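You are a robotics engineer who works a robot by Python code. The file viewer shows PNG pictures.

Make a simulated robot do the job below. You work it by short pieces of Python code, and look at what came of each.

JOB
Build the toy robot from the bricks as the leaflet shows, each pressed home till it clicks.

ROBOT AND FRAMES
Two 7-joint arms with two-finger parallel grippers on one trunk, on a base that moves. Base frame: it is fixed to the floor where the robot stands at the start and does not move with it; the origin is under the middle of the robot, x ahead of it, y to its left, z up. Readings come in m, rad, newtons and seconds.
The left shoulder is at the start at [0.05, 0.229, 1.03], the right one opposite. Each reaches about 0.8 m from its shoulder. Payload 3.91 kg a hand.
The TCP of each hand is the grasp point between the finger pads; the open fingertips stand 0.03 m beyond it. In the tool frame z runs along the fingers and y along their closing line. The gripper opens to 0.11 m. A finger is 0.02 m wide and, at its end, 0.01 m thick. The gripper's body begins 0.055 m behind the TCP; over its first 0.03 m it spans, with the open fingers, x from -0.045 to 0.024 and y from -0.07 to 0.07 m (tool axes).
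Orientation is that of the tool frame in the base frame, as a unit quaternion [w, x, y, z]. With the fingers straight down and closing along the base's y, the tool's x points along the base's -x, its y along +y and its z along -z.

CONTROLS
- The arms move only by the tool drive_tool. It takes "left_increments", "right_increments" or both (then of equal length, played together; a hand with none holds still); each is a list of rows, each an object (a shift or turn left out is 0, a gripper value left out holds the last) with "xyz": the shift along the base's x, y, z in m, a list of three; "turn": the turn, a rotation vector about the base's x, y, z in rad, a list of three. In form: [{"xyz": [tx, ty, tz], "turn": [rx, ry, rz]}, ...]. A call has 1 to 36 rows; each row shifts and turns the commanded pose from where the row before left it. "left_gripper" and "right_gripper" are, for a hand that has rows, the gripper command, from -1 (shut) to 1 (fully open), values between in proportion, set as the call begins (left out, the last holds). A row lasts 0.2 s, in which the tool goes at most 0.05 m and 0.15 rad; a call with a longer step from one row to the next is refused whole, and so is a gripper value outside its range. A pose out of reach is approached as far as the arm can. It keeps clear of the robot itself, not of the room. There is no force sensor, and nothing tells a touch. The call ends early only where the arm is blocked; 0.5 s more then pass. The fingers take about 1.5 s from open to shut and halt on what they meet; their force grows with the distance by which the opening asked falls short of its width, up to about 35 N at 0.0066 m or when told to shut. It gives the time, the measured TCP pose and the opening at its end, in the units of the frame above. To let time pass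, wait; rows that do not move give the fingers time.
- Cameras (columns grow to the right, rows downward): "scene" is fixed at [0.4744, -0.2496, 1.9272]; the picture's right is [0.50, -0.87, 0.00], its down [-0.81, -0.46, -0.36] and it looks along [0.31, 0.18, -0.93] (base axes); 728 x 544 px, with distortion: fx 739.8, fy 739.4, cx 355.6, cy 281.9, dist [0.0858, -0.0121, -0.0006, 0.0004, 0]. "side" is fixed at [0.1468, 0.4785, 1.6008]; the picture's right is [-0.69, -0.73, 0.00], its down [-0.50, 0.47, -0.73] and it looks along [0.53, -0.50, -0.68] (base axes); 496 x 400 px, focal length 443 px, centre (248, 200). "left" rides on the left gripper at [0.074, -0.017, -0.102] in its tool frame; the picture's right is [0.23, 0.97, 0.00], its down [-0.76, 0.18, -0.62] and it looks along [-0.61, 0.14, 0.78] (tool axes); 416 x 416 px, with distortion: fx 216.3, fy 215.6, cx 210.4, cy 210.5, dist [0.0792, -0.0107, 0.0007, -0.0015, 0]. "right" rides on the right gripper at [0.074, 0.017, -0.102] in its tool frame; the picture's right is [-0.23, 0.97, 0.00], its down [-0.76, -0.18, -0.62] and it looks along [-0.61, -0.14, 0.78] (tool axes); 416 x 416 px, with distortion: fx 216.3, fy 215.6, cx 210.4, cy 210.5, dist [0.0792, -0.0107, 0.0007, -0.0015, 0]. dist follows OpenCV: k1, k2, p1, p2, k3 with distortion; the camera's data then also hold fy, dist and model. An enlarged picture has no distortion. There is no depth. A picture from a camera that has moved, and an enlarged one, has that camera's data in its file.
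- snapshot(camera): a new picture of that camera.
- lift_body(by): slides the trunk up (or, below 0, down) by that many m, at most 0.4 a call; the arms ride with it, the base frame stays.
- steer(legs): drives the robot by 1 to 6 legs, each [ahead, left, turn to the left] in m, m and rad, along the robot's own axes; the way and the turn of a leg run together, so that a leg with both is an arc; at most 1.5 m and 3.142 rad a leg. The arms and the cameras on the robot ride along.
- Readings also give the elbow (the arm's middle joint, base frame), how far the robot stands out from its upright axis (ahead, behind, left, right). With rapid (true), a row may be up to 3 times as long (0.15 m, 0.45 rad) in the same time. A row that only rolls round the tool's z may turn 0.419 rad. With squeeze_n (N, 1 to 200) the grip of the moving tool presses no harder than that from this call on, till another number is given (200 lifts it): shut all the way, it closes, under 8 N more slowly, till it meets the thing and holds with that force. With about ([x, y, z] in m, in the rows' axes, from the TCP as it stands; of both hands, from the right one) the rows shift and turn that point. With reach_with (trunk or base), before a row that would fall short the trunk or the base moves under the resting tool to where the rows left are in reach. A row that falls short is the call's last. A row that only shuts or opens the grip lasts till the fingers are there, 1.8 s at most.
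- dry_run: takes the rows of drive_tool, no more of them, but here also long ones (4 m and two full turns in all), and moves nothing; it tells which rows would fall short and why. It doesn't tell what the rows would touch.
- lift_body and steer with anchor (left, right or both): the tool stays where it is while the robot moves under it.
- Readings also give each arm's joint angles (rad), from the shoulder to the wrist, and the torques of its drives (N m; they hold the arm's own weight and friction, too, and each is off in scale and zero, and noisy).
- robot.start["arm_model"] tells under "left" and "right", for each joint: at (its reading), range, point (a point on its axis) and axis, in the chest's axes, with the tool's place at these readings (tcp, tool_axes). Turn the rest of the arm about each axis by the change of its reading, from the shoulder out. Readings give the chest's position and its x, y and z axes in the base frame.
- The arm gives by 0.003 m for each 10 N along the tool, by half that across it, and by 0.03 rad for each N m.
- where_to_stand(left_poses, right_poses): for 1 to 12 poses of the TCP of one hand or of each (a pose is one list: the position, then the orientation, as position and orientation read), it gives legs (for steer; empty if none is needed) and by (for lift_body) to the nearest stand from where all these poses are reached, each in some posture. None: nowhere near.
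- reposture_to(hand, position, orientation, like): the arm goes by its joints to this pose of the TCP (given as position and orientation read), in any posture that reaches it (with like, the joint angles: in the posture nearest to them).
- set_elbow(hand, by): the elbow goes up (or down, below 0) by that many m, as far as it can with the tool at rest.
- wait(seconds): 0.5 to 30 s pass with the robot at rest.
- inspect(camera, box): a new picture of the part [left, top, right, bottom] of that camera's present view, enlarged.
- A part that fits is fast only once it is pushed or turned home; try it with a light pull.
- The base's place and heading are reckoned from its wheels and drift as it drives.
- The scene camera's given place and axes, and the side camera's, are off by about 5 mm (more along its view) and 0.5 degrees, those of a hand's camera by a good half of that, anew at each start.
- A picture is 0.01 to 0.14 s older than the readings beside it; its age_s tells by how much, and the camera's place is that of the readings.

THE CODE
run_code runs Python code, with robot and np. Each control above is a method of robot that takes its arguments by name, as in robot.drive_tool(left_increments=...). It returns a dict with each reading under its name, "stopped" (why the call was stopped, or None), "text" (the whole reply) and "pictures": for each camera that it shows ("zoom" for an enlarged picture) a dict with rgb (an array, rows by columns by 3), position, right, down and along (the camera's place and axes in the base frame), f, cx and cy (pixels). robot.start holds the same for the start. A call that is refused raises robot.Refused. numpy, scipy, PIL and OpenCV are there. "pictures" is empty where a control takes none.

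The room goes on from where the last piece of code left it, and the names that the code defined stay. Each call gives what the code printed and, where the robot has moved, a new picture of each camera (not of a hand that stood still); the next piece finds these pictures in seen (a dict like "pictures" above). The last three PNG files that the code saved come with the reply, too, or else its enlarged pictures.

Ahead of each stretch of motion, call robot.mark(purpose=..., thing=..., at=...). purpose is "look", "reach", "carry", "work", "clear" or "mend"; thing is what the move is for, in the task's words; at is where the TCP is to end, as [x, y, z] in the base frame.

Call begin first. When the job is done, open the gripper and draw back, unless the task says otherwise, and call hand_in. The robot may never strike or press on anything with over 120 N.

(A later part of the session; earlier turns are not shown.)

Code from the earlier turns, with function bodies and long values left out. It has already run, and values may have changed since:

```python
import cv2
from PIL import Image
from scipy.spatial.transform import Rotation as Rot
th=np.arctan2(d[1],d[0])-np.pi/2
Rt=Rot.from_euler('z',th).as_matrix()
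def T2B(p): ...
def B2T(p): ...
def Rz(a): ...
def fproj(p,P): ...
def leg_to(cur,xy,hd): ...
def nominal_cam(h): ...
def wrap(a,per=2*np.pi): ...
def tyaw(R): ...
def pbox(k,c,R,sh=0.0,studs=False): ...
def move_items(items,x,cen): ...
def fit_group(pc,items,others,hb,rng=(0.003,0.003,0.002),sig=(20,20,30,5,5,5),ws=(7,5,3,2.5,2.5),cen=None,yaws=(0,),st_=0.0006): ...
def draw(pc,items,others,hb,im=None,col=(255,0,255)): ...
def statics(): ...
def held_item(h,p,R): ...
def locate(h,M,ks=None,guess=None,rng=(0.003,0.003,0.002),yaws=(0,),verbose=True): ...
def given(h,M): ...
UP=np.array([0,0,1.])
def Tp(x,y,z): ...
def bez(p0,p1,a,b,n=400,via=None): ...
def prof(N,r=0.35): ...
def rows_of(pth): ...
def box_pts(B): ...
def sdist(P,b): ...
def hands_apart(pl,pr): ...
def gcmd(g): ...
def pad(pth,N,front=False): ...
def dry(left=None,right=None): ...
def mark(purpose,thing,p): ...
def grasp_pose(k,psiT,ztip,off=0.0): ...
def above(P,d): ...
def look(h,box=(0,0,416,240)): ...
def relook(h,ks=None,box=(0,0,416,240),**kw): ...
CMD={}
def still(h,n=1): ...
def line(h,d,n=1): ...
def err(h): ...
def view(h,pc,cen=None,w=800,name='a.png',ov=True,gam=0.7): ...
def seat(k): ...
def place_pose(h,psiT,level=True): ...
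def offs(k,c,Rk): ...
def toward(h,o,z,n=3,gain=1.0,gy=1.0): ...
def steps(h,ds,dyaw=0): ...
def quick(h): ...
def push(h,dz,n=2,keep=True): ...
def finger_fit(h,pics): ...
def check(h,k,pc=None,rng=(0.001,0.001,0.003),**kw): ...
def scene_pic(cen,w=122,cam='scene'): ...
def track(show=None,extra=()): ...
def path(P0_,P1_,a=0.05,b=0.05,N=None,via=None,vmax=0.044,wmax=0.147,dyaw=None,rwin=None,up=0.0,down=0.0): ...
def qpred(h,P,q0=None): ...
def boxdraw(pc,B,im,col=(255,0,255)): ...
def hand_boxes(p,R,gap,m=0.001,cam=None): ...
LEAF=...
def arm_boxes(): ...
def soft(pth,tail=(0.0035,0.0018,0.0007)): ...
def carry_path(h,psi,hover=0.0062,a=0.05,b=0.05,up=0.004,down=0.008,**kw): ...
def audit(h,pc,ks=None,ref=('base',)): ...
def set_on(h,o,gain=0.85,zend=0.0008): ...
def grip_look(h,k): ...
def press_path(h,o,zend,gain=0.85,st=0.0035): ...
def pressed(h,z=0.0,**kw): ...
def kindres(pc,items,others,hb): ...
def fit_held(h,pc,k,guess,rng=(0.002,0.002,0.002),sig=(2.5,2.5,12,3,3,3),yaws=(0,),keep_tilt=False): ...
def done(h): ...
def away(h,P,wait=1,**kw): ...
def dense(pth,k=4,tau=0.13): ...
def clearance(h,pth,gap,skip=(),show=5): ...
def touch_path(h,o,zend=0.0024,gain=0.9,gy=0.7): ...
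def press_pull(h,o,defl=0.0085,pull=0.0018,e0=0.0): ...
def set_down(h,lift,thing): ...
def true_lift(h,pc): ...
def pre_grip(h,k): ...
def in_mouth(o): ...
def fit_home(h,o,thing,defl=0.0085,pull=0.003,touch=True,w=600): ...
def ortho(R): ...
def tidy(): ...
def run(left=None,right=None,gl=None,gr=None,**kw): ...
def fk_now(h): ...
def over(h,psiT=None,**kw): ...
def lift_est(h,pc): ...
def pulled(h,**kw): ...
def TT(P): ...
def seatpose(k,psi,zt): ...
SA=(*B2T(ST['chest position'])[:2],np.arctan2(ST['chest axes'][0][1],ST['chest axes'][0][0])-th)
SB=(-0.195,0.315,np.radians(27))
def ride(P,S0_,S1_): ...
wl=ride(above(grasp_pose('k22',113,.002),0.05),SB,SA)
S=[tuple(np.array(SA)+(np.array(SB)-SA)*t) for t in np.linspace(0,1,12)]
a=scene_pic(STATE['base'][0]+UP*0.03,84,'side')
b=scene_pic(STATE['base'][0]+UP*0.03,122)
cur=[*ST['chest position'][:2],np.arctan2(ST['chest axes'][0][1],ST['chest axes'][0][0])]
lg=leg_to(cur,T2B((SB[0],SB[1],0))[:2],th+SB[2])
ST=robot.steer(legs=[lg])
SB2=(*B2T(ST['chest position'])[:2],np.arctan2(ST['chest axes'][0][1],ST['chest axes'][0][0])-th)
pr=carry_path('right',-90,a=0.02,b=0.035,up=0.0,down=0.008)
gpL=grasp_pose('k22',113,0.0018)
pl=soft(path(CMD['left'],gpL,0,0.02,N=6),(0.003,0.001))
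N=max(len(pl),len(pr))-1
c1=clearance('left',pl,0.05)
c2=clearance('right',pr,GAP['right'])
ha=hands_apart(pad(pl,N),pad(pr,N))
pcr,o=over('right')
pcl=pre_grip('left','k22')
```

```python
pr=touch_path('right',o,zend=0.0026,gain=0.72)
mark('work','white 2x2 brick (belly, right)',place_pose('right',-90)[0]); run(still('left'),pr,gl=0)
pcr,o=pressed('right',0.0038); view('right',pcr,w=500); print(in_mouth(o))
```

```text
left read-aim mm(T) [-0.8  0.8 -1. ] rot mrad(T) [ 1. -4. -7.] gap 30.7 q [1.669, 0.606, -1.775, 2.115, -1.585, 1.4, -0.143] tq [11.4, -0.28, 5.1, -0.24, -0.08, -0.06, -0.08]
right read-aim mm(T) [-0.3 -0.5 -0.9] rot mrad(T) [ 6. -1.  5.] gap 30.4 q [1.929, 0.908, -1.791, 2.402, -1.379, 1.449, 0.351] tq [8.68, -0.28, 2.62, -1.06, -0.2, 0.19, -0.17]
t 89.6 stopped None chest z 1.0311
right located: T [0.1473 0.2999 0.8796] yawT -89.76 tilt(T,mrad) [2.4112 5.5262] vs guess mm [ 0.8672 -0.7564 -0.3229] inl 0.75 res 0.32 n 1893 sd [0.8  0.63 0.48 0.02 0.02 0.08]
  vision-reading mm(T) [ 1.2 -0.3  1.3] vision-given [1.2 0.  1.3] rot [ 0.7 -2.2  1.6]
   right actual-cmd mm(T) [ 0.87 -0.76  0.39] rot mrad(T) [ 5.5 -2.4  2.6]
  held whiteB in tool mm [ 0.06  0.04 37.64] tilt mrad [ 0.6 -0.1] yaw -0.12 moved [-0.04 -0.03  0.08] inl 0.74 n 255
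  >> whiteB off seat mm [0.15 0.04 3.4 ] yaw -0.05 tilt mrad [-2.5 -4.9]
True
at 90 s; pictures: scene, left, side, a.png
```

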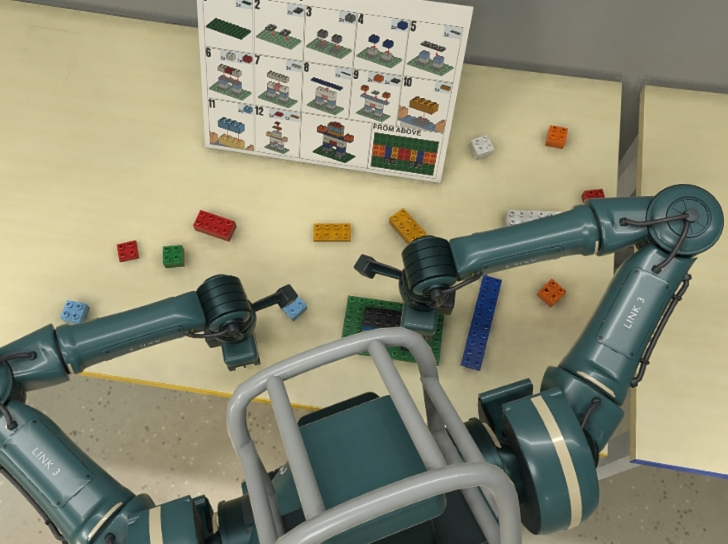

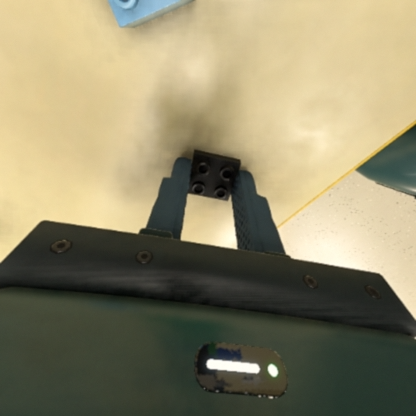

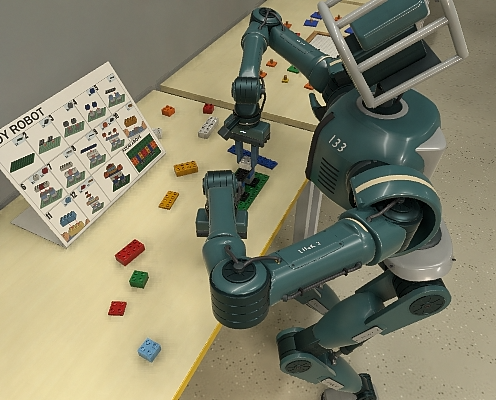

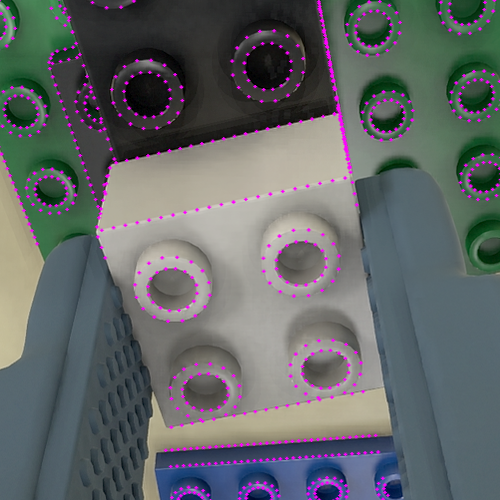

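```python
def fit_home(h,o,thing,defl=0.0085,pull=0.003,touch=True,w=600,gain=0.75):
    k=HELD[h][0]; at=CMD[h][0]-UP*o[0][2]; mark('work',thing,at)
    if touch:
        run(**{h:touch_path(h,o,gain=gain)}); pc,o=pressed(h,0.0037)
        if not in_mouth(o): print('NOT IN THE MOUTH'); view(h,pc,w=w); return pc,o,None
    run(**{h:press_pull(h,o,defl,pull)})
    pc,o,lift=pulled(h); view(h,pc,w=w); return pc,o,lift
pcr,o,lift=fit_home('right',o,'white 2x2 brick (belly, right)',touch=False)
```

```text
right read-aim mm(T) [-1.3  0.4 -2. ] rot mrad(T) [ 4. -2.  2.] gap 30.4 q [1.92, 0.906, -1.787, 2.402, -1.384, 1.452, 0.354] tq [10.73, -0.49, 3.95, -0.85, -0.01, 0.02, -0.14]
t 91.8 stopped None chest z 1.0305
right located: T [0.1472 0.2999 0.8763] yawT -89.76 tilt(T,mrad) [3.7502 5.6296] vs guess mm [ 0.8142 -0.7211 -0.1498] inl 0.75 res 0.30 n 1879 sd [0.8  0.63 0.48 0.02 0.03 0.08]
  vision-reading mm(T) [ 2.1 -1.1 -0.9] vision-given [ 0.4  0.  -0.6] rot [-2.6  0.3  2.1]
   right actual-cmd mm(T) [ 0.81 -0.72 -2.95] rot mrad(T) [ 5.6 -3.8  2.5]
  held whiteB in tool mm [ 0.04  0.04 37.64] tilt mrad [ 0.8 -0. ] yaw -0.05 moved [-0.03 -0.    0.  ] inl 0.71 n 255
  >> whiteB off seat mm [0.15 0.05 0.05] yaw -0.11 tilt mrad [-3.8 -4.8]
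  commanded lift 2.9
  lifted by reading/camera/joints mm 2.1 0.8 1.2
at 92 s; pictures: scene, side, a.png
```

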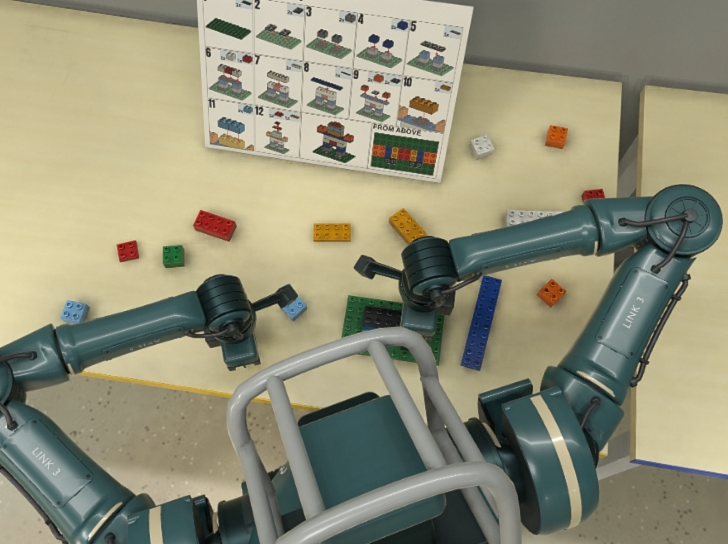

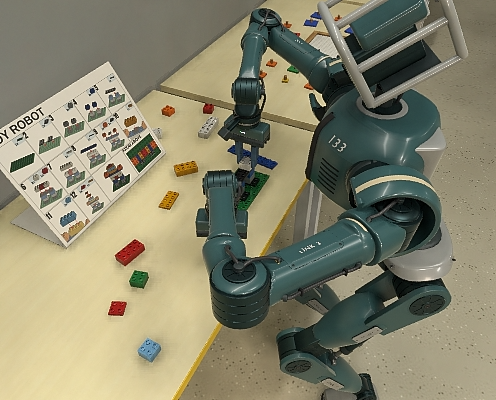

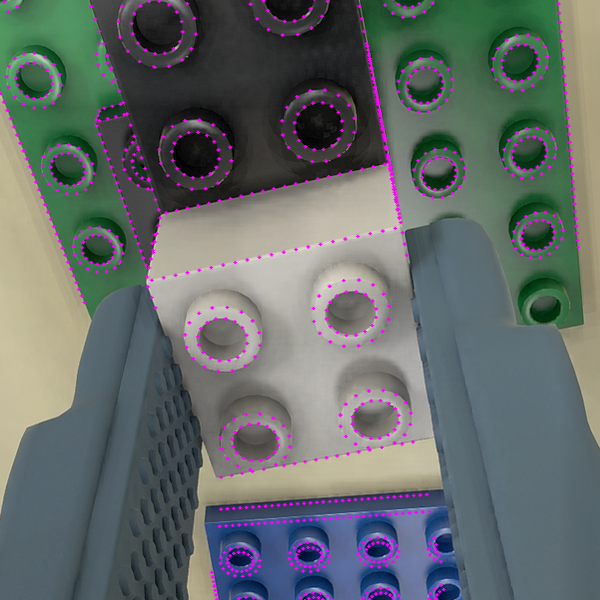

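```python
def limits(pth):
    R_=rows_of(pth); a,b=max(np.linalg.norm(r['xyz']) for r in R_),max(np.linalg.norm(r['turn']) for r in R_); assert a<0.05 and b<0.15,(a,b)
def reach_path(h,k,psi,zt,a=0.035,b=0.05,up=0.022,down=0.022,via=None,extra=2,**kw):
    gp=grasp_pose(k,psi,zt); n=len(path(CMD[h],gp,a=a,b=b,up=up,down=down,via=via,**kw))-1
    pth=[CMD[h]]+soft(path(CMD[h],gp,a=a,b=b,up=up,down=down,via=via,N=max(n+extra,11),**kw),(0.003,0.001)); limits(pth); return pth
def retrack():
    r=track(); return r
set_down('right',0.0023,'white 2x2 brick (belly, right)'); done('right'); r=track()
pr=reach_path('right','red',-74,0.0075,a=0.03,b=0.06)
c2=clearance('right',pr,0.05); assert min(c2.values())>0.006
mark('reach','red 2x2 brick (belly)',pr[-1][0]); run(right=pr,gr=0.05)
r=track('b.png')
pcr=pre_grip('right','red'); view('right',pcr,w=450);
```

```text
right read-aim mm(T) [-0.1  0.3 -1. ] rot mrad(T) [ 4. -2.  2.] gap 30.4 q [1.915, 0.906, -1.789, 2.402, -1.391, 1.449, 0.354] tq [10.71, -0.47, 3.4, -0.27, -0.04, -0.01, -0.05]
t 92.2 stopped None chest z 1.0308
model moved mm(T) [0.43 0.21] deg 0.01 inl 0.81 n 605 sd [3.12 0.18 0.07]
right clear mm: whiteB 8@0, red 8@17, k26 9@0, blueB 13@0, greyB 31@0 | rows 20
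right read-aim mm(T) [ 1.6  1.2 -1.1] rot mrad(T) [-0. -3.  8.] gap 50.4 q [1.721, 1.384, -1.834, 1.429, -1.527, 1.456, -1.34] tq [9.82, -1.14, 4.6, 0.84, 0.02, -0.02, -0.14]
t 96.7 stopped None chest z 1.0341
model moved mm(T) [-0.15  0.  ] deg -0.02 inl 0.80 n 744 sd [2.01 0.1  0.07]
  held red in tool mm [ 0.59 -1.24 36.88] tilt mrad [0.1 0.1] yaw 0.18 moved [ 0.59 -1.24 -0.62] inl 0.82 n 300
at 97 s; pictures: scene, right, side, b.png, a.png
```

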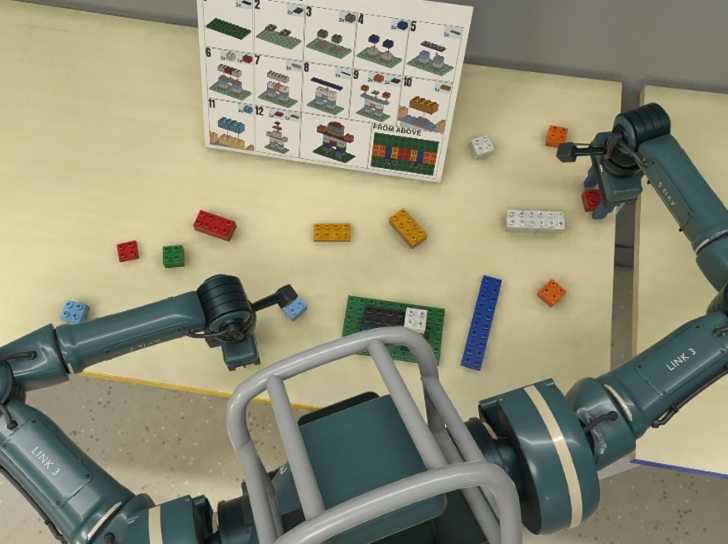

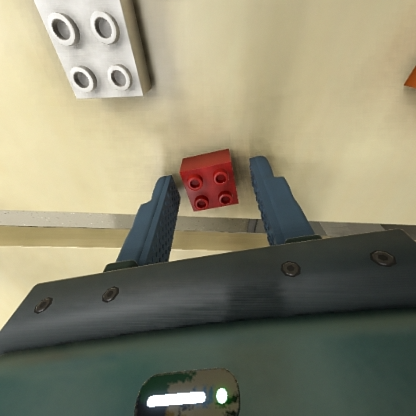

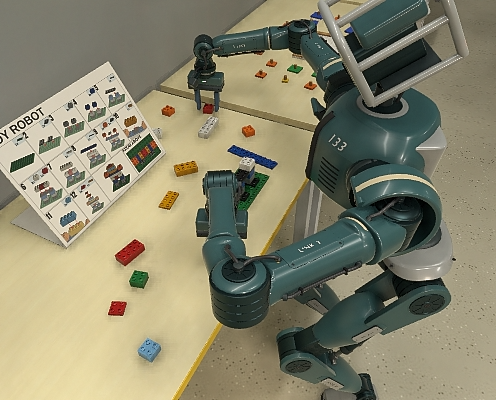

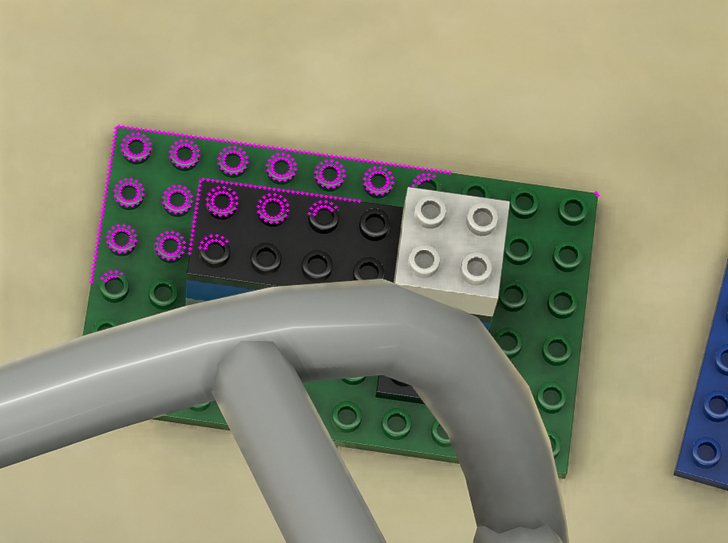

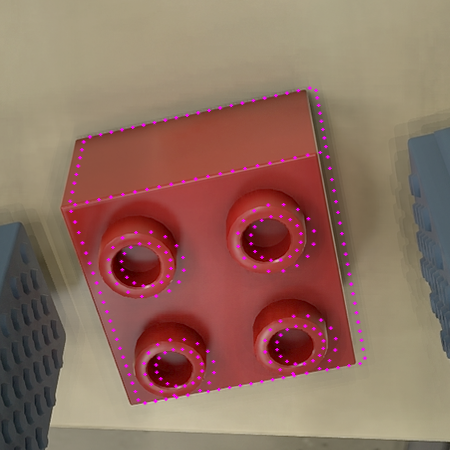

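```python
def carry_path(h,psi,hover=0.0062,a=0.05,b=0.05,up=0.004,down=0.008,off=(0,0),grip=True,extra=0,**kw):
    p,R=place_pose(h,psi); P=(p+UP*hover+Rt@np.r_[off,0],R); n=len(path(CMD[h],P,a,b,up=up,down=down,**kw))-1
    pth=([CMD[h]]*3 if grip else [])+soft(path(CMD[h],P,a,b,up=up,down=down,N=n+extra,**kw)); limits(pth); return pth
pr=carry_path('right',-90,a=0.08,b=0.05,up=0.006,down=0.03,off=(-0.0007,0.003),extra=2)
c2=clearance('right',pr,0.0305); assert min(c2.values())>0.002
mark('carry','red 2x2 brick (belly)',pr[-1][0]); run(right=pr,gr=0)
pcr,o=over('right'); view('right',pcr,w=700);
```

```text
right clear mm: whiteB 2@20, k26 2@26, blueA 9@26, blueB 9@26, w26 24@8 | rows 24
right read-aim mm(T) [-0.3  0.6 -1.1] rot mrad(T) [4. 1. 5.] gap 30.3 q [1.92, 0.775, -1.782, 2.314, -1.363, 1.428, 0.386] tq [11.89, -0.46, 3.9, -0.79, -0.01, 0.03, -0.14]
t 102.1 stopped None chest z 1.0314
right located: T [0.1472 0.3338 0.8816] yawT -89.37 tilt(T,mrad) [-1.3054  3.7661] vs guess mm [ 0.5396 -0.95   -0.0347] inl 0.79 res 0.29 n 2120 sd [0.84 0.73 0.53 0.02 0.02 0.07]
  vision-reading mm(T) [ 0.8 -1.6  1. ] vision-given [0.6 0.  0.8] rot [-0.9  0.1  0.8]
   right actual-cmd mm(T) [ 0.54 -0.95 -0.03] rot mrad(T) [3.8 1.3 4. ]
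  held red in tool mm [ 0.93  0.08 36.54] tilt mrad [-0.1  0.1] yaw -0.04 moved [ 0.34  0.08 -0.34] inl 0.78 n 257
  >> red off seat mm [-0.11  2.53  6.51] yaw 0.27 tilt mrad [ 1.4 -3.9]
at 102 s; pictures: scene, right, side, a.png
```

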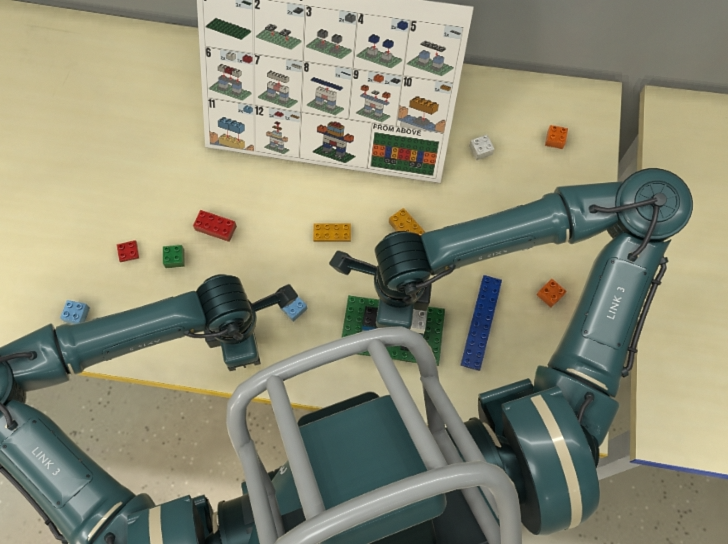

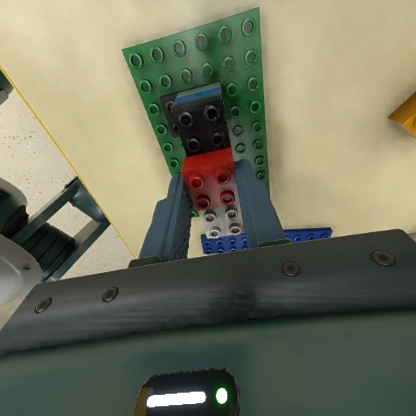

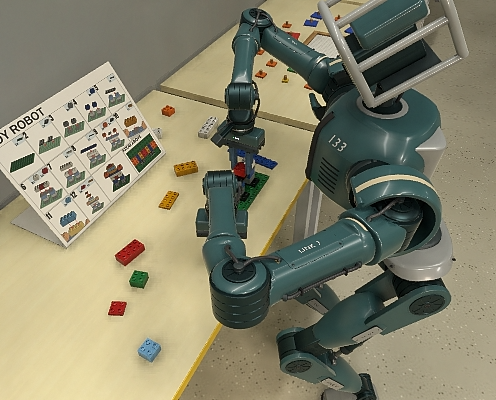

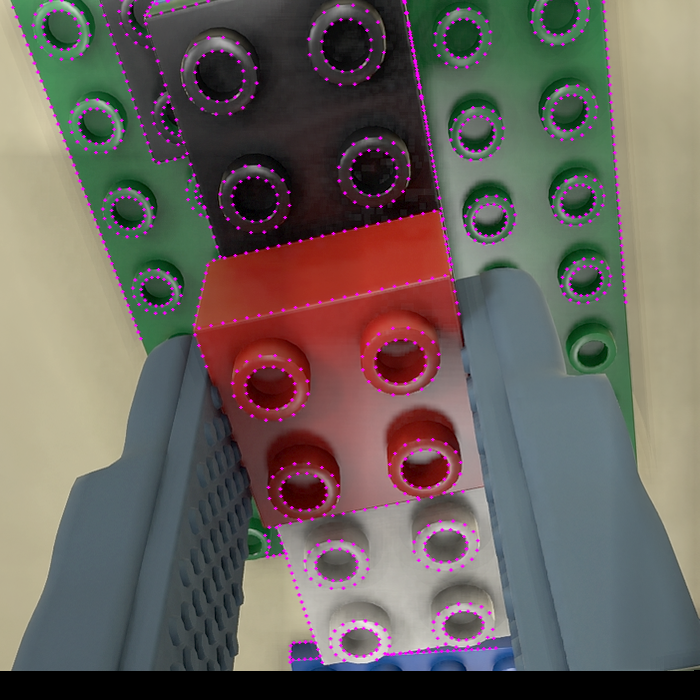

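```python
def touch_path(h,o,zend=0.0026,gain=0.9,gy=0.7):
    d,dy=o; dz=d[2]-zend
    if np.hypot(d[0],d[1])>0.0015: return steps(h,[(-d[0]*gain*.65,-d[1]*gain*.65,-dz*0.1),(-d[0]*gain*.35,-d[1]*gain*.35,-dz*0.15),(0,0,-dz*0.35),(0,0,-dz*0.4)],dyaw=-dy*gy)
    return steps(h,[(-d[0]*gain,-d[1]*gain,-dz*0.2),(0,0,-dz*0.4),(0,0,-dz*0.4)],dyaw=-dy*gy)
pcr,o,lift=fit_home('right',o,'red 2x2 brick (belly)',gain=0.95)
```

```text
right read-aim mm(T) [ 0.2  1.3 -0.1] rot mrad(T) [ 4. -2.  6.] gap 30.3 q [1.915, 0.78, -1.787, 2.318, -1.375, 1.428, 0.384] tq [8.22, -0.69, 1.99, -0.64, -0.2, -0.2, -0.19]
t 103.1 stopped None chest z 1.0316
right located: T [0.1483 0.3325 0.8795] yawT -89.41 tilt(T,mrad) [2.3811 2.9302] vs guess mm [1.4935 0.1042 0.618 ] inl 0.78 res 0.26 n 2110 sd [0.81 0.7  0.52 0.02 0.02 0.07]
  vision-reading mm(T) [ 1.3 -1.2  1.8] vision-given [1.2 0.1 0.3] rot [-2.3 -1.3 -0.7]
   right actual-cmd mm(T) [1.49 0.1  1.69] rot mrad(T) [ 2.9 -2.4  6.4]
  held red in tool mm [ 0.87  0.06 36.65] tilt mrad [-0.1  0.1] yaw -0.10 moved [-0.06 -0.03  0.11] inl 0.83 n 257
  >> red off seat mm [1.06 1.09 4.21] yaw 0.29 tilt mrad [-2.3 -3. ]
NOT IN THE MOUTH
at 103 s; pictures: scene, side, a.png
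```

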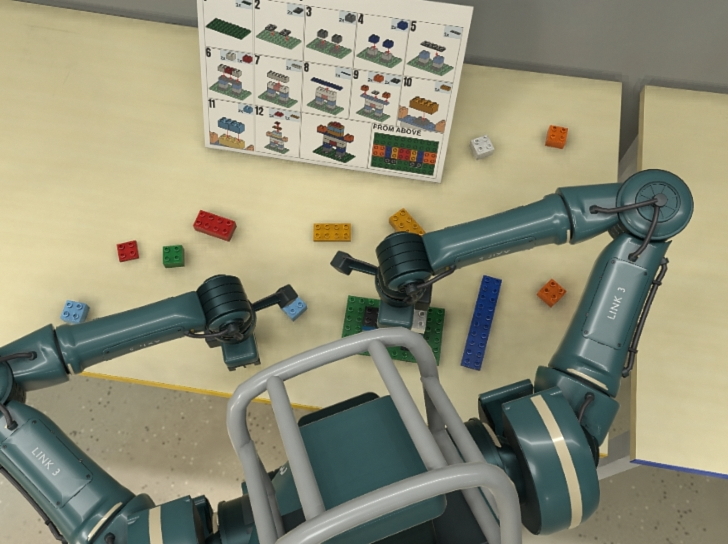

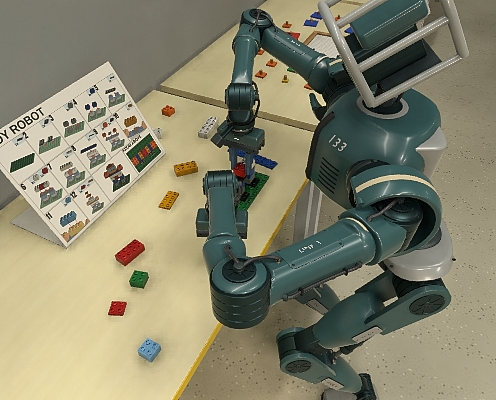

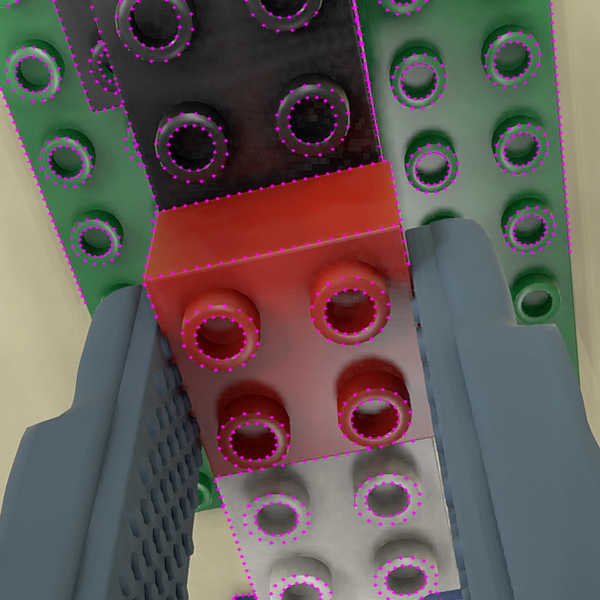

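```python
def slide(h,o,gain=1.0,up=0.0005):
    d,dy=o; s=-d*gain
    run(**{h:steps(h,[(s[0]/2,s[1]/2,up),(s[0]/2,s[1]/2,0),(0,0,-up)],dyaw=-dy*0.6)})
    return pressed(h,0.0037)
pcr,o=slide('right',o,0.9); view('right',pcr,w=500)
if in_mouth(o): pcr,o,lift=fit_home('right',o,'red 2x2 brick (belly)',touch=False)
```

```text
right read-aim mm(T) [ 1.   2.  -0.1] rot mrad(T) [ 5. -7.  3.] gap 30.3 q [1.916, 0.782, -1.787, 2.321, -1.377, 1.426, 0.396] tq [9.56, -0.08, 2.82, 0.7, 0.14, 0.07, -0.1]
t 103.8 stopped None chest z 1.0313
right located: T [0.1481 0.3322 0.8795] yawT -89.86 tilt(T,mrad) [5.6073 4.2395] vs guess mm [2.2797 0.8509 0.507 ] inl 0.78 res 0.26 n 2114 sd [0.83 0.7  0.52 0.02 0.02 0.07]
  vision-reading mm(T) [ 1.3 -1.2  1.8] vision-given [ 1.7 -0.   0.6] rot [ 0.8 -3.2 -0.8]
   right actual-cmd mm(T) [2.28 0.85 1.68] rot mrad(T) [ 4.2 -5.6  1.7]
  held red in tool mm [ 0.89  0.07 36.63] tilt mrad [-0.   0.2] yaw -0.12 moved [ 0.01  0.01 -0.02] inl 0.82 n 257
  >> red off seat mm [1.03 0.91 4.23] yaw -0.15 tilt mrad [-5.5 -4.2]
at 104 s; pictures: scene, side, a.png
```

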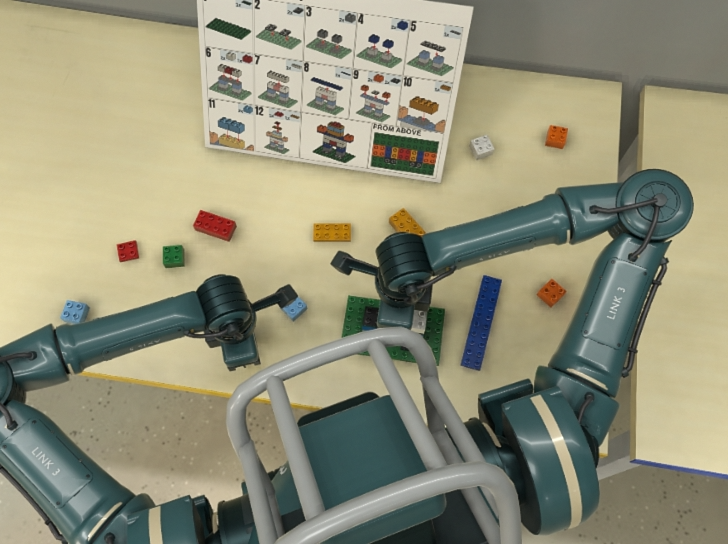

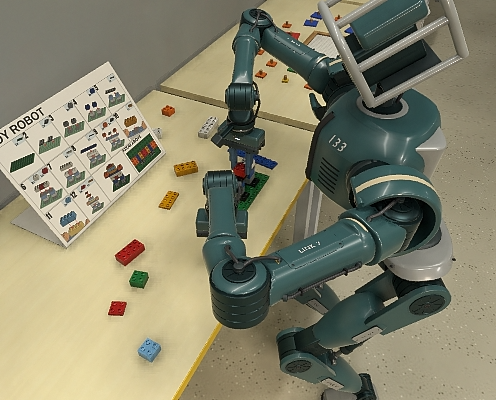

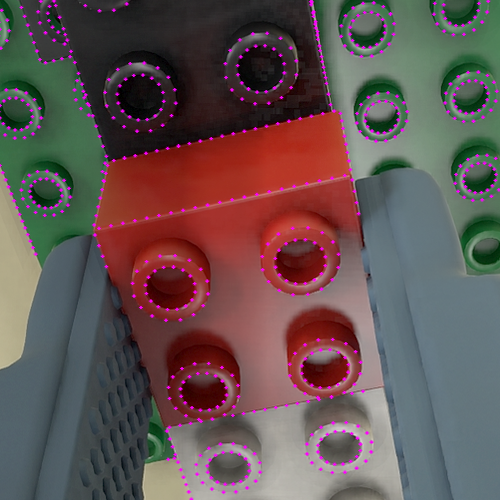

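```python
run(right=steps('right',[(0,0,0.0009),(0,0,0.0008)]))
pcr,o=pressed('right',0.004); view('right',pcr,w=500);
```

```text
right read-aim mm(T) [-0.7  0.1 -1.1] rot mrad(T) [ 5. -4.  3.] gap 30.3 q [1.915, 0.784, -1.787, 2.327, -1.377, 1.426, 0.4] tq [10.64, 0.06, 3.17, -0.05, 0.01, 0.03, -0.14]
t 104.5 stopped None chest z 1.0313
right located: T [0.1472 0.3313 0.8789] yawT -89.73 tilt(T,mrad) [4.1905 3.4859] vs guess mm [ 1.4044 -0.0292 -0.3295] inl 0.77 res 0.28 n 2123 sd [0.81 0.71 0.51 0.02 0.02 0.07]
  vision-reading mm(T) [ 2.1 -0.1  0.5] vision-given [1.4 0.4 0.8] rot [ 0.4 -0.2 -1.4]
   right actual-cmd mm(T) [ 1.4  -0.03 -0.58] rot mrad(T) [ 3.5 -4.2  3.9]
  held red in tool mm [ 0.89  0.07 36.63] tilt mrad [-0.   0.1] yaw -0.11 moved [0.   0.01 0.  ] inl 0.83 n 257
  >> red off seat mm [0.1  0.01 3.67] yaw -0.02 tilt mrad [-4.1 -3.5]
at 105 s; pictures: scene, side, a.png
```

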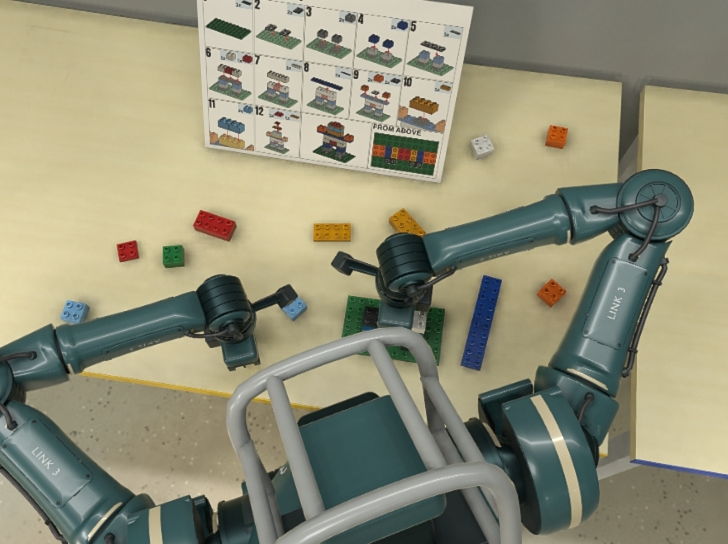

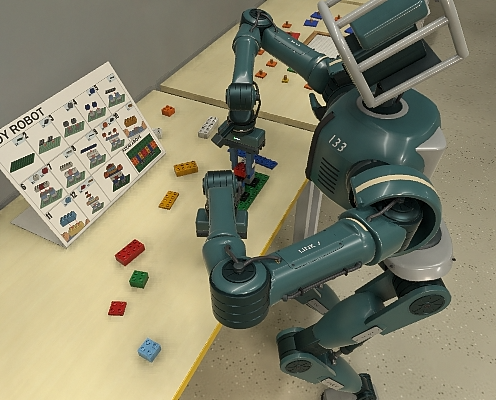

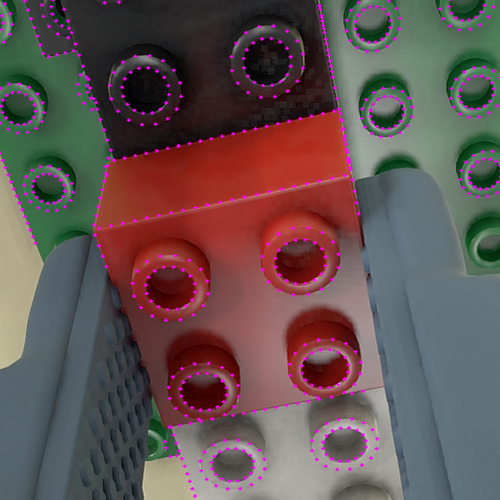

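```python
pcr,o,lift=fit_home('right',o,'red 2x2 brick (belly)',touch=False)
```

```text
right read-aim mm(T) [-1.9 -0.3 -2.3] rot mrad(T) [ 6. -1. -1.] gap 30.3 q [1.923, 0.78, -1.803, 2.33, -1.381, 1.412, 0.403] tq [11.71, -0.86, 4.1, -0.77, 0.01, -0.01, -0.16]
t 106.8 stopped None chest z 1.033
right located: T [0.1471 0.3315 0.8752] yawT -89.65 tilt(T,mrad) [ 6.1922 -0.1872] vs guess mm [ 1.3269  0.1415 -0.2093] inl 0.77 res 0.29 n 2108 sd [0.83 0.7  0.52 0.02 0.02 0.07]
  vision-reading mm(T) [ 3.2  0.4 -0.7] vision-given [ 2.8  1.1 -0.3] rot [-3.3 -6.2 -3.8]
   right actual-cmd mm(T) [ 1.33  0.14 -3.01] rot mrad(T) [-0.2 -6.2  5.3]
  held red in tool mm [ 0.82  0.04 36.78] tilt mrad [-0.2  0.1] yaw -0.11 moved [-0.07 -0.03  0.15] inl 0.82 n 257
  >> red off seat mm [ 0.07 -0.02 -0.16] yaw 0.06 tilt mrad [-6.   0.1]
  commanded lift 3.0
  lifted by reading/camera/joints mm 1.9 0.5 2.8
at 107 s; pictures: scene, side, a.png
```

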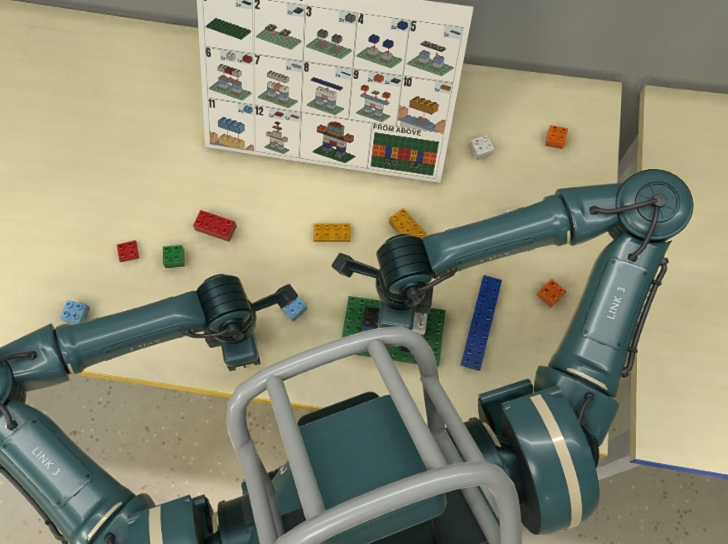

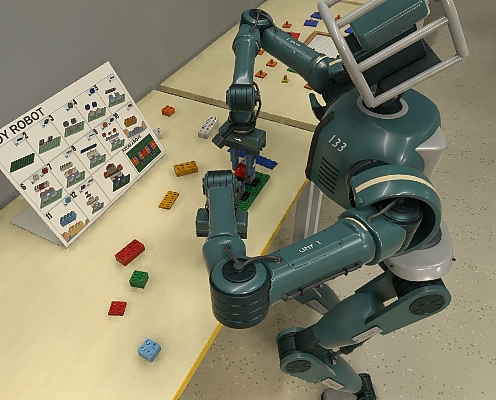

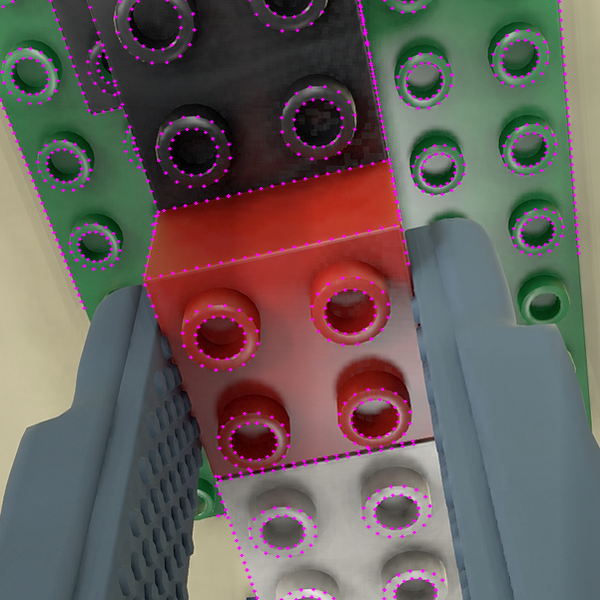

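```python
_cyl=np.array([(0.048*np.cos(a),0.048*np.sin(a),z) for a in np.arange(16)*np.pi/8 for z in np.linspace(-0.235,-0.115,6)])
def clearance(h,pth,gap,skip=(),show=5):
    ob={k:pbox(k,*STATE[k],studs=True) for k in statics() if k not in skip}; ob['leaf']=LEAF[0]; ob['leaffoot']=LEAF[1]; mn={}
    for i,(p,R) in enumerate(dense(pth)):
        P=np.vstack([box_pts(hand_boxes(p,R,gap,0,h)[:-1]+[pbox(*it) for it in held_item(h,p,R)]),p+_cyl@R.T])
        for k,b in ob.items():
            if np.linalg.norm(b[0]-p)<0.25+b[2].max():
                d=sdist(P,b)
                if d<mn.get(k,(9,))[0]-1e-5: mn[k]=(d,i/4)
    s=sorted(mn.items(),key=lambda v:v[1][0])[:show]
    print(h,'clear mm:',', '.join('%s %.0f@%.0f'%(k,d*1e3,i) for k,(d,i) in s),'| rows',len(pth)-1)
    return dict((k,v[0]) for k,v in mn.items())
sv=HELD['right']; HELD['right']=None; STATE['red']=seat('red')
for ps in (-60,-240):
    g=grasp_pose('whiteA',ps,0.0075); print(ps,[round(sdist(box_pts([b]),LEAF[0])*1e3) for b in hand_boxes(*g,0.048,0,'right')],round(sdist(g[0]+_cyl@g[1].T,LEAF[0])*1e3))
HELD['right']=sv
a=scene_pic(CMD['right'][0]+UP*0.13,146); b=scene_pic(CMD['right'][0]+UP*0.11,130,'side')
B=hand_boxes(*POSE['right'],GAP['right'],0,'right')[6:9]
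ims=[]
for pc in (a,b):
    im=boxdraw(pc,B,pc['rgb'].copy())
    for u,v in fproj(pc,POSE['right'][0]+_cyl@POSE['right'][1].T): cv2.circle(im,(int(u),int(v)),2,(255,255,0),-1)
    ims.append(cv2.resize(im,(int(im.shape[1]*543/im.shape[0]),543)))
Image.fromarray(np.hstack(ims)).save('a.png')
```

```text
-60 [68, 46, 36, 66, 62, 55, 19, 67, -2, 3] 14
-240 [66, 62, 55, 68, 46, 36, 19, 9, 111, 3] 14
at 107 s; pictures: a.png
```

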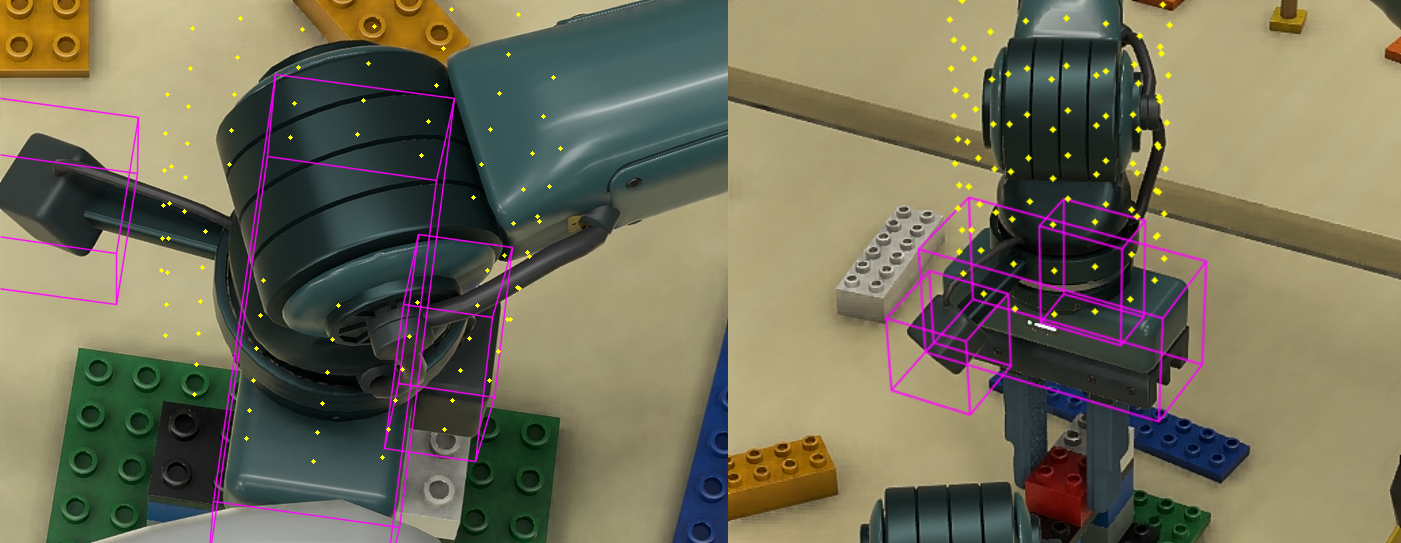

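```python
def hand_boxes(p,R,gap,m=0.001,cam=None):
    B=[]
    for s in (1,-1):
        B.append(((0,s*(gap/2+0.005),0.015),(0.010+m,0.005+m,0.015+m)))
        B.append(((0,s*(gap/2+0.009),-0.024),(0.012+m,0.009+m,0.033)))
        B.append(((0,s*(gap/2+0.008),-0.06),(0.018,0.010,0.012)))
    B.append(((0,0,-0.083),(0.024+m,0.061+m,0.028+m)))
    B.append(((-0.033,0,-0.085),(0.013+m,0.022,0.028+m)))
    out=[(p+R@np.array(c),R,np.array(e_)) for c,e_ in B]
    if cam:
        Rn,tn=nominal_cam(cam); out.append((p+R@(tn-Rn[:,2]*0.0105),R@Rn,np.array([0.0145,0.0145,0.0125])+m))
        out.append((p+R@np.array([0,0,-0.17]),R,np.array([0.04,0.04,0.06])))
    return out
_cyl=np.array([(0.043*np.cos(a_),0.043*np.sin(a_),z) for a_ in np.arange(16)*np.pi/8 for z in np.linspace(-0.235,-0.115,6)])
ims=[]
for pc in (scene_pic(CMD['right'][0]+UP*0.11+Rt@np.array([0,0.04,0]),146),scene_pic(CMD['right'][0]+UP*0.10+Rt@np.array([0,0.04,0]),100,'side')):
    B=hand_boxes(*POSE['right'],GAP['right'],0,'right'); im=boxdraw(pc,[B[6],B[8]],pc['rgb'].copy()); ims.append(cv2.resize(im,(int(im.shape[1]*543/im.shape[0]),543)))
Image.fromarray(np.hstack(ims)).save('a.png')
for dps in (0,5,10):
    for off in (0,-0.004):
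        p,R=grasp_pose('whiteA',-60,0.009); R=Rz(np.radians(dps))@R; p=p+R[:,0]*off
        print(dps,off,[round(sdist(box_pts([b]),LEAF[0])*1e3) for b in hand_boxes(p,R,0.05,0,'right')[6:9]],round(sdist(p+_cyl@R.T,LEAF[0])*1e3))
```

```text
0 0 [20, 67, 6] 19
0 -0.004 [24, 71, 4] 22
5 0 [18, 65, 12] 18
5 -0.004 [21, 69, 10] 21
10 0 [14, 62, 19] 18
10 -0.004 [17, 66, 17] 20
at 107 s; pictures: a.png
```

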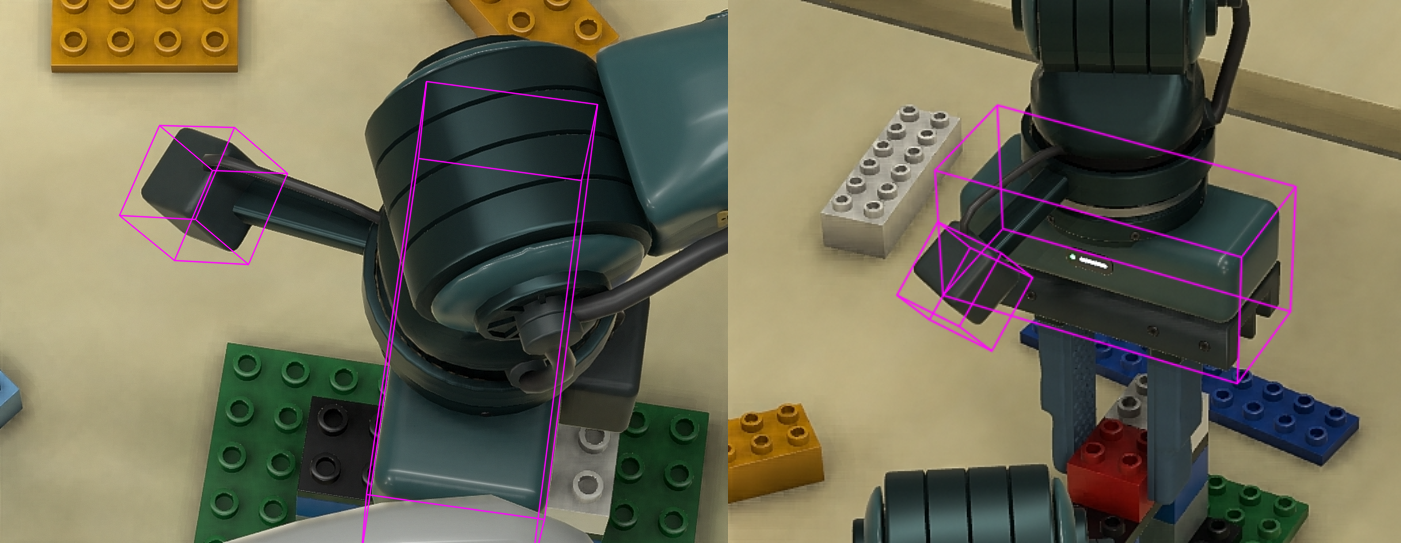

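```python
set_down('right',0.0025,'red 2x2 brick (belly)'); done('right'); r=track()
p,R=grasp_pose('whiteA',-60,0.009); R=Rz(np.radians(5))@R; gpR=(p,R)
via=[Tp(0.45,0.17,0.90)]
n=len(path(CMD['right'],gpR,a=0.03,b=0.04,up=0.022,down=0.02,via=via))-1
pr=[CMD['right']]+soft(path(CMD['right'],gpR,a=0.03,b=0.04,up=0.022,down=0.02,via=via,N=n+4),(0.003,0.001)); limits(pr)
c2=clearance('right',pr,0.052); assert min(c2.values())>0.006 and c2['leaf']>0.009
mark('reach','white 2x2 brick (belly, left)',pr[-1][0]); run(right=pr,gr=0.052)
r=track()
pcr=pre_grip('right','whiteA'); view('right',pcr,w=450,ov=False);
```

```text
right read-aim mm(T) [-1.5 -0.2 -1. ] rot mrad(T) [ 2. -3.  2.] gap 30.3 q [1.918, 0.777, -1.808, 2.33, -1.388, 1.41, 0.407] tq [10.21, -0.87, 3.19, -0.76, -0.14, 0.02, -0.08]
t 107.2 stopped None chest z 1.0331
model moved mm(T) [-1.81 -0.35] deg -0.27 inl 0.83 n 426 sd [3.64 0.25 0.09]
right clear mm: leaf 7@17, whiteA 8@18, red 8@4, whiteB 9@4, k26 10@0 | rows 21
Traceback (most recent call last):
  File "code86", line 7, in <module>
    c2=clearance('right',pr,0.052); assert min(c2.values())>0.006 and c2['leaf']>0.009
                                           ^^^^^^^^^^^^^^^^^^^^^^^^^^^^^^^^^^^^^^^^^^^
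AssertionError
at 107 s; pictures: scene, side, 1511_zoom.png
```

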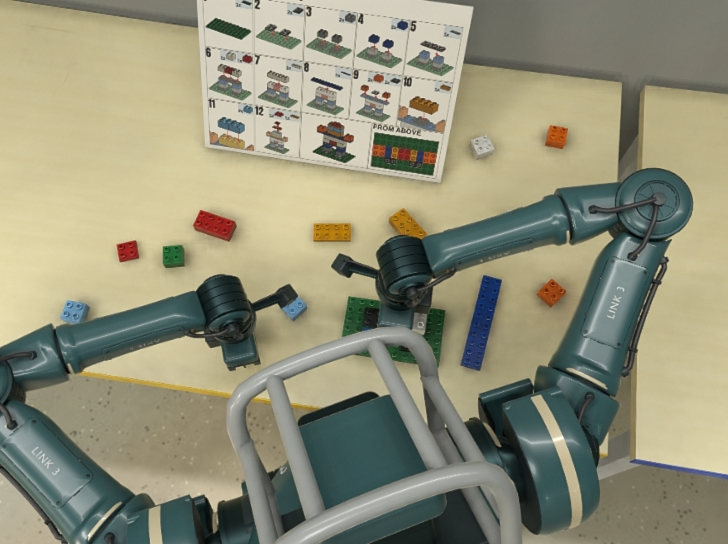

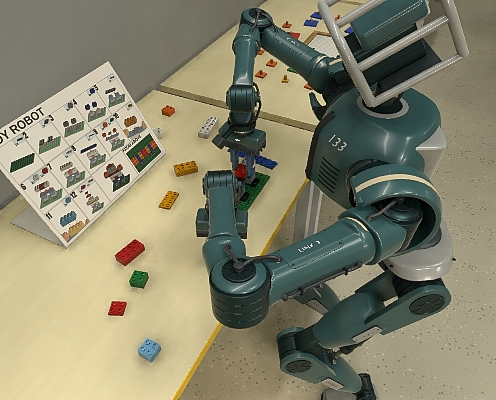

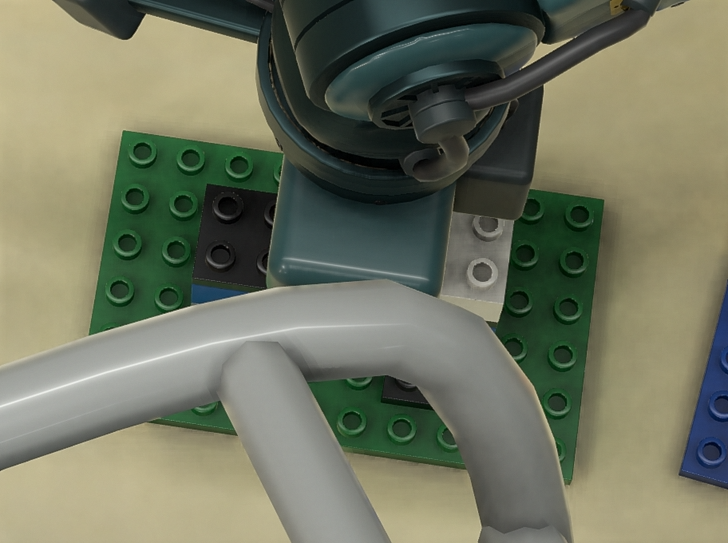

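```python
def path2(P0_,P1_,d0,d1,a,b,via=(),N=None,extra=0):
    """straight by d0, rounded arc, straight in from P1+d1"""
    p0,R0=P0_; p1,R1=P1_; u0=d0/np.linalg.norm(d0); u1=d1/np.linalg.norm(d1)
    C=bez(p0+d0,p1+d1,0,0,via=[p0+d0+u0*a,*via,p1+d1+u1*b]); C=np.vstack([p0,C,p1])
    L=np.r_[0,np.cumsum(np.linalg.norm(np.diff(C,axis=0),axis=1)+1e-12)]; dyaw=wrap(tyaw(R1)-tyaw(R0)); rest=Rot.from_matrix(R1@(Rz(dyaw)@R0).T).as_rotvec()
    ss=prof(200); tt=np.linspace(0,1,201); rwin=(np.interp((np.linalg.norm(d0)+.002)/L[-1],ss,tt),np.interp(1-(np.linalg.norm(d1)+.002)/L[-1],ss,tt))
    def mk(n):
        s=prof(n); P=np.array([np.interp(s*L[-1],L,C[:,i]) for i in range(3)]).T
        u=np.interp(np.clip((np.arange(n+1)/n-rwin[0])/(rwin[1]-rwin[0]),0,1),tt,prof(200,0.15)); return P,u
    for n in range(4,60):
        P,u=mk(n)
        if np.linalg.norm(np.diff(P,axis=0),axis=1).max()<=0.044 and np.abs(np.diff(u)*dyaw).max()<=0.147: break
    n=N or n+extra; P,u=mk(n)
    return [(P[i],Rot.from_rotvec(rest*u[i]).as_matrix()@Rz(dyaw*u[i])@R0) for i in range(n+1)]
side_in=UP*0.02-gpR[1][:,0]*0.012
pr=[CMD['right']]+path2(CMD['right'],gpR,UP*0.022,side_in,0.03,0.035,extra=4); limits(pr)
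c2=clearance('right',pr,0.052); assert min(c2.values())>0.006 and c2['leaf']>0.009
mark('reach','white 2x2 brick (belly, left)',pr[-1][0]); run(right=pr,gr=0.052)
r=track()
pcr=pre_grip('right','whiteA'); view('right',pcr,w=450,ov=False);
```

```text
right clear mm: leaf 7@15, red 8@4, whiteB 8@4, whiteA 8@18, k26 10@0 | rows 20
Traceback (most recent call last):
  File "code87", line 18, in <module>
    c2=clearance('right',pr,0.052); assert min(c2.values())>0.006 and c2['leaf']>0.009
                                           ^^^^^^^^^^^^^^^^^^^^^^^^^^^^^^^^^^^^^^^^^^^
AssertionError
at 107 s; pictures: none, as the robot has not moved
```

```python
for via in ([Tp(0.45,0.17,0.90)],[Tp(0.47,0.14,0.89)],[Tp(0.50,0.13,0.88)]):
    pr=[CMD['right']]+path2(CMD['right'],gpR,UP*0.022,side_in,0.03,0.035,via=via,extra=3); limits(pr)
    c2=clearance('right',pr,0.052)
    if c2['leaf']>0.0105 and min(c2.values())>0.006: break
else: raise SystemExit('none')
mark('reach','white 2x2 brick (belly, left)',pr[-1][0]); run(right=pr,gr=0.052)
r=track()
pcr=pre_grip('right','whiteA'); view('right',pcr,w=450,ov=False);
```

```text
right clear mm: red 8@4, whiteA 9@18, whiteB 9@4, k26 10@0, leaf 12@22 | rows 20
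right read-aim mm(T) [ 1.5 -0.7 -2.9] rot mrad(T) [ 3. -2.  5.] gap 52.5 q [1.656, 0.768, -1.834, 0.965, -1.401, 1.436, -1.536] tq [18.24, -0.53, 3.81, -0.8, 0.09, 0.0, -0.17]
t 111.9 stopped None chest z 1.0293
model moved mm(T) [0.17 0.03] deg 0.02 inl 0.79 n 812 sd [1.81 0.09 0.07]
  held whiteA in tool mm [ 1.7  -1.08 37.74] tilt mrad [0.8 0.2] yaw 5.14 moved [ 1.7  -1.08 -1.26] inl 0.81 n 301
at 112 s; pictures: scene, right, side, a.png
```

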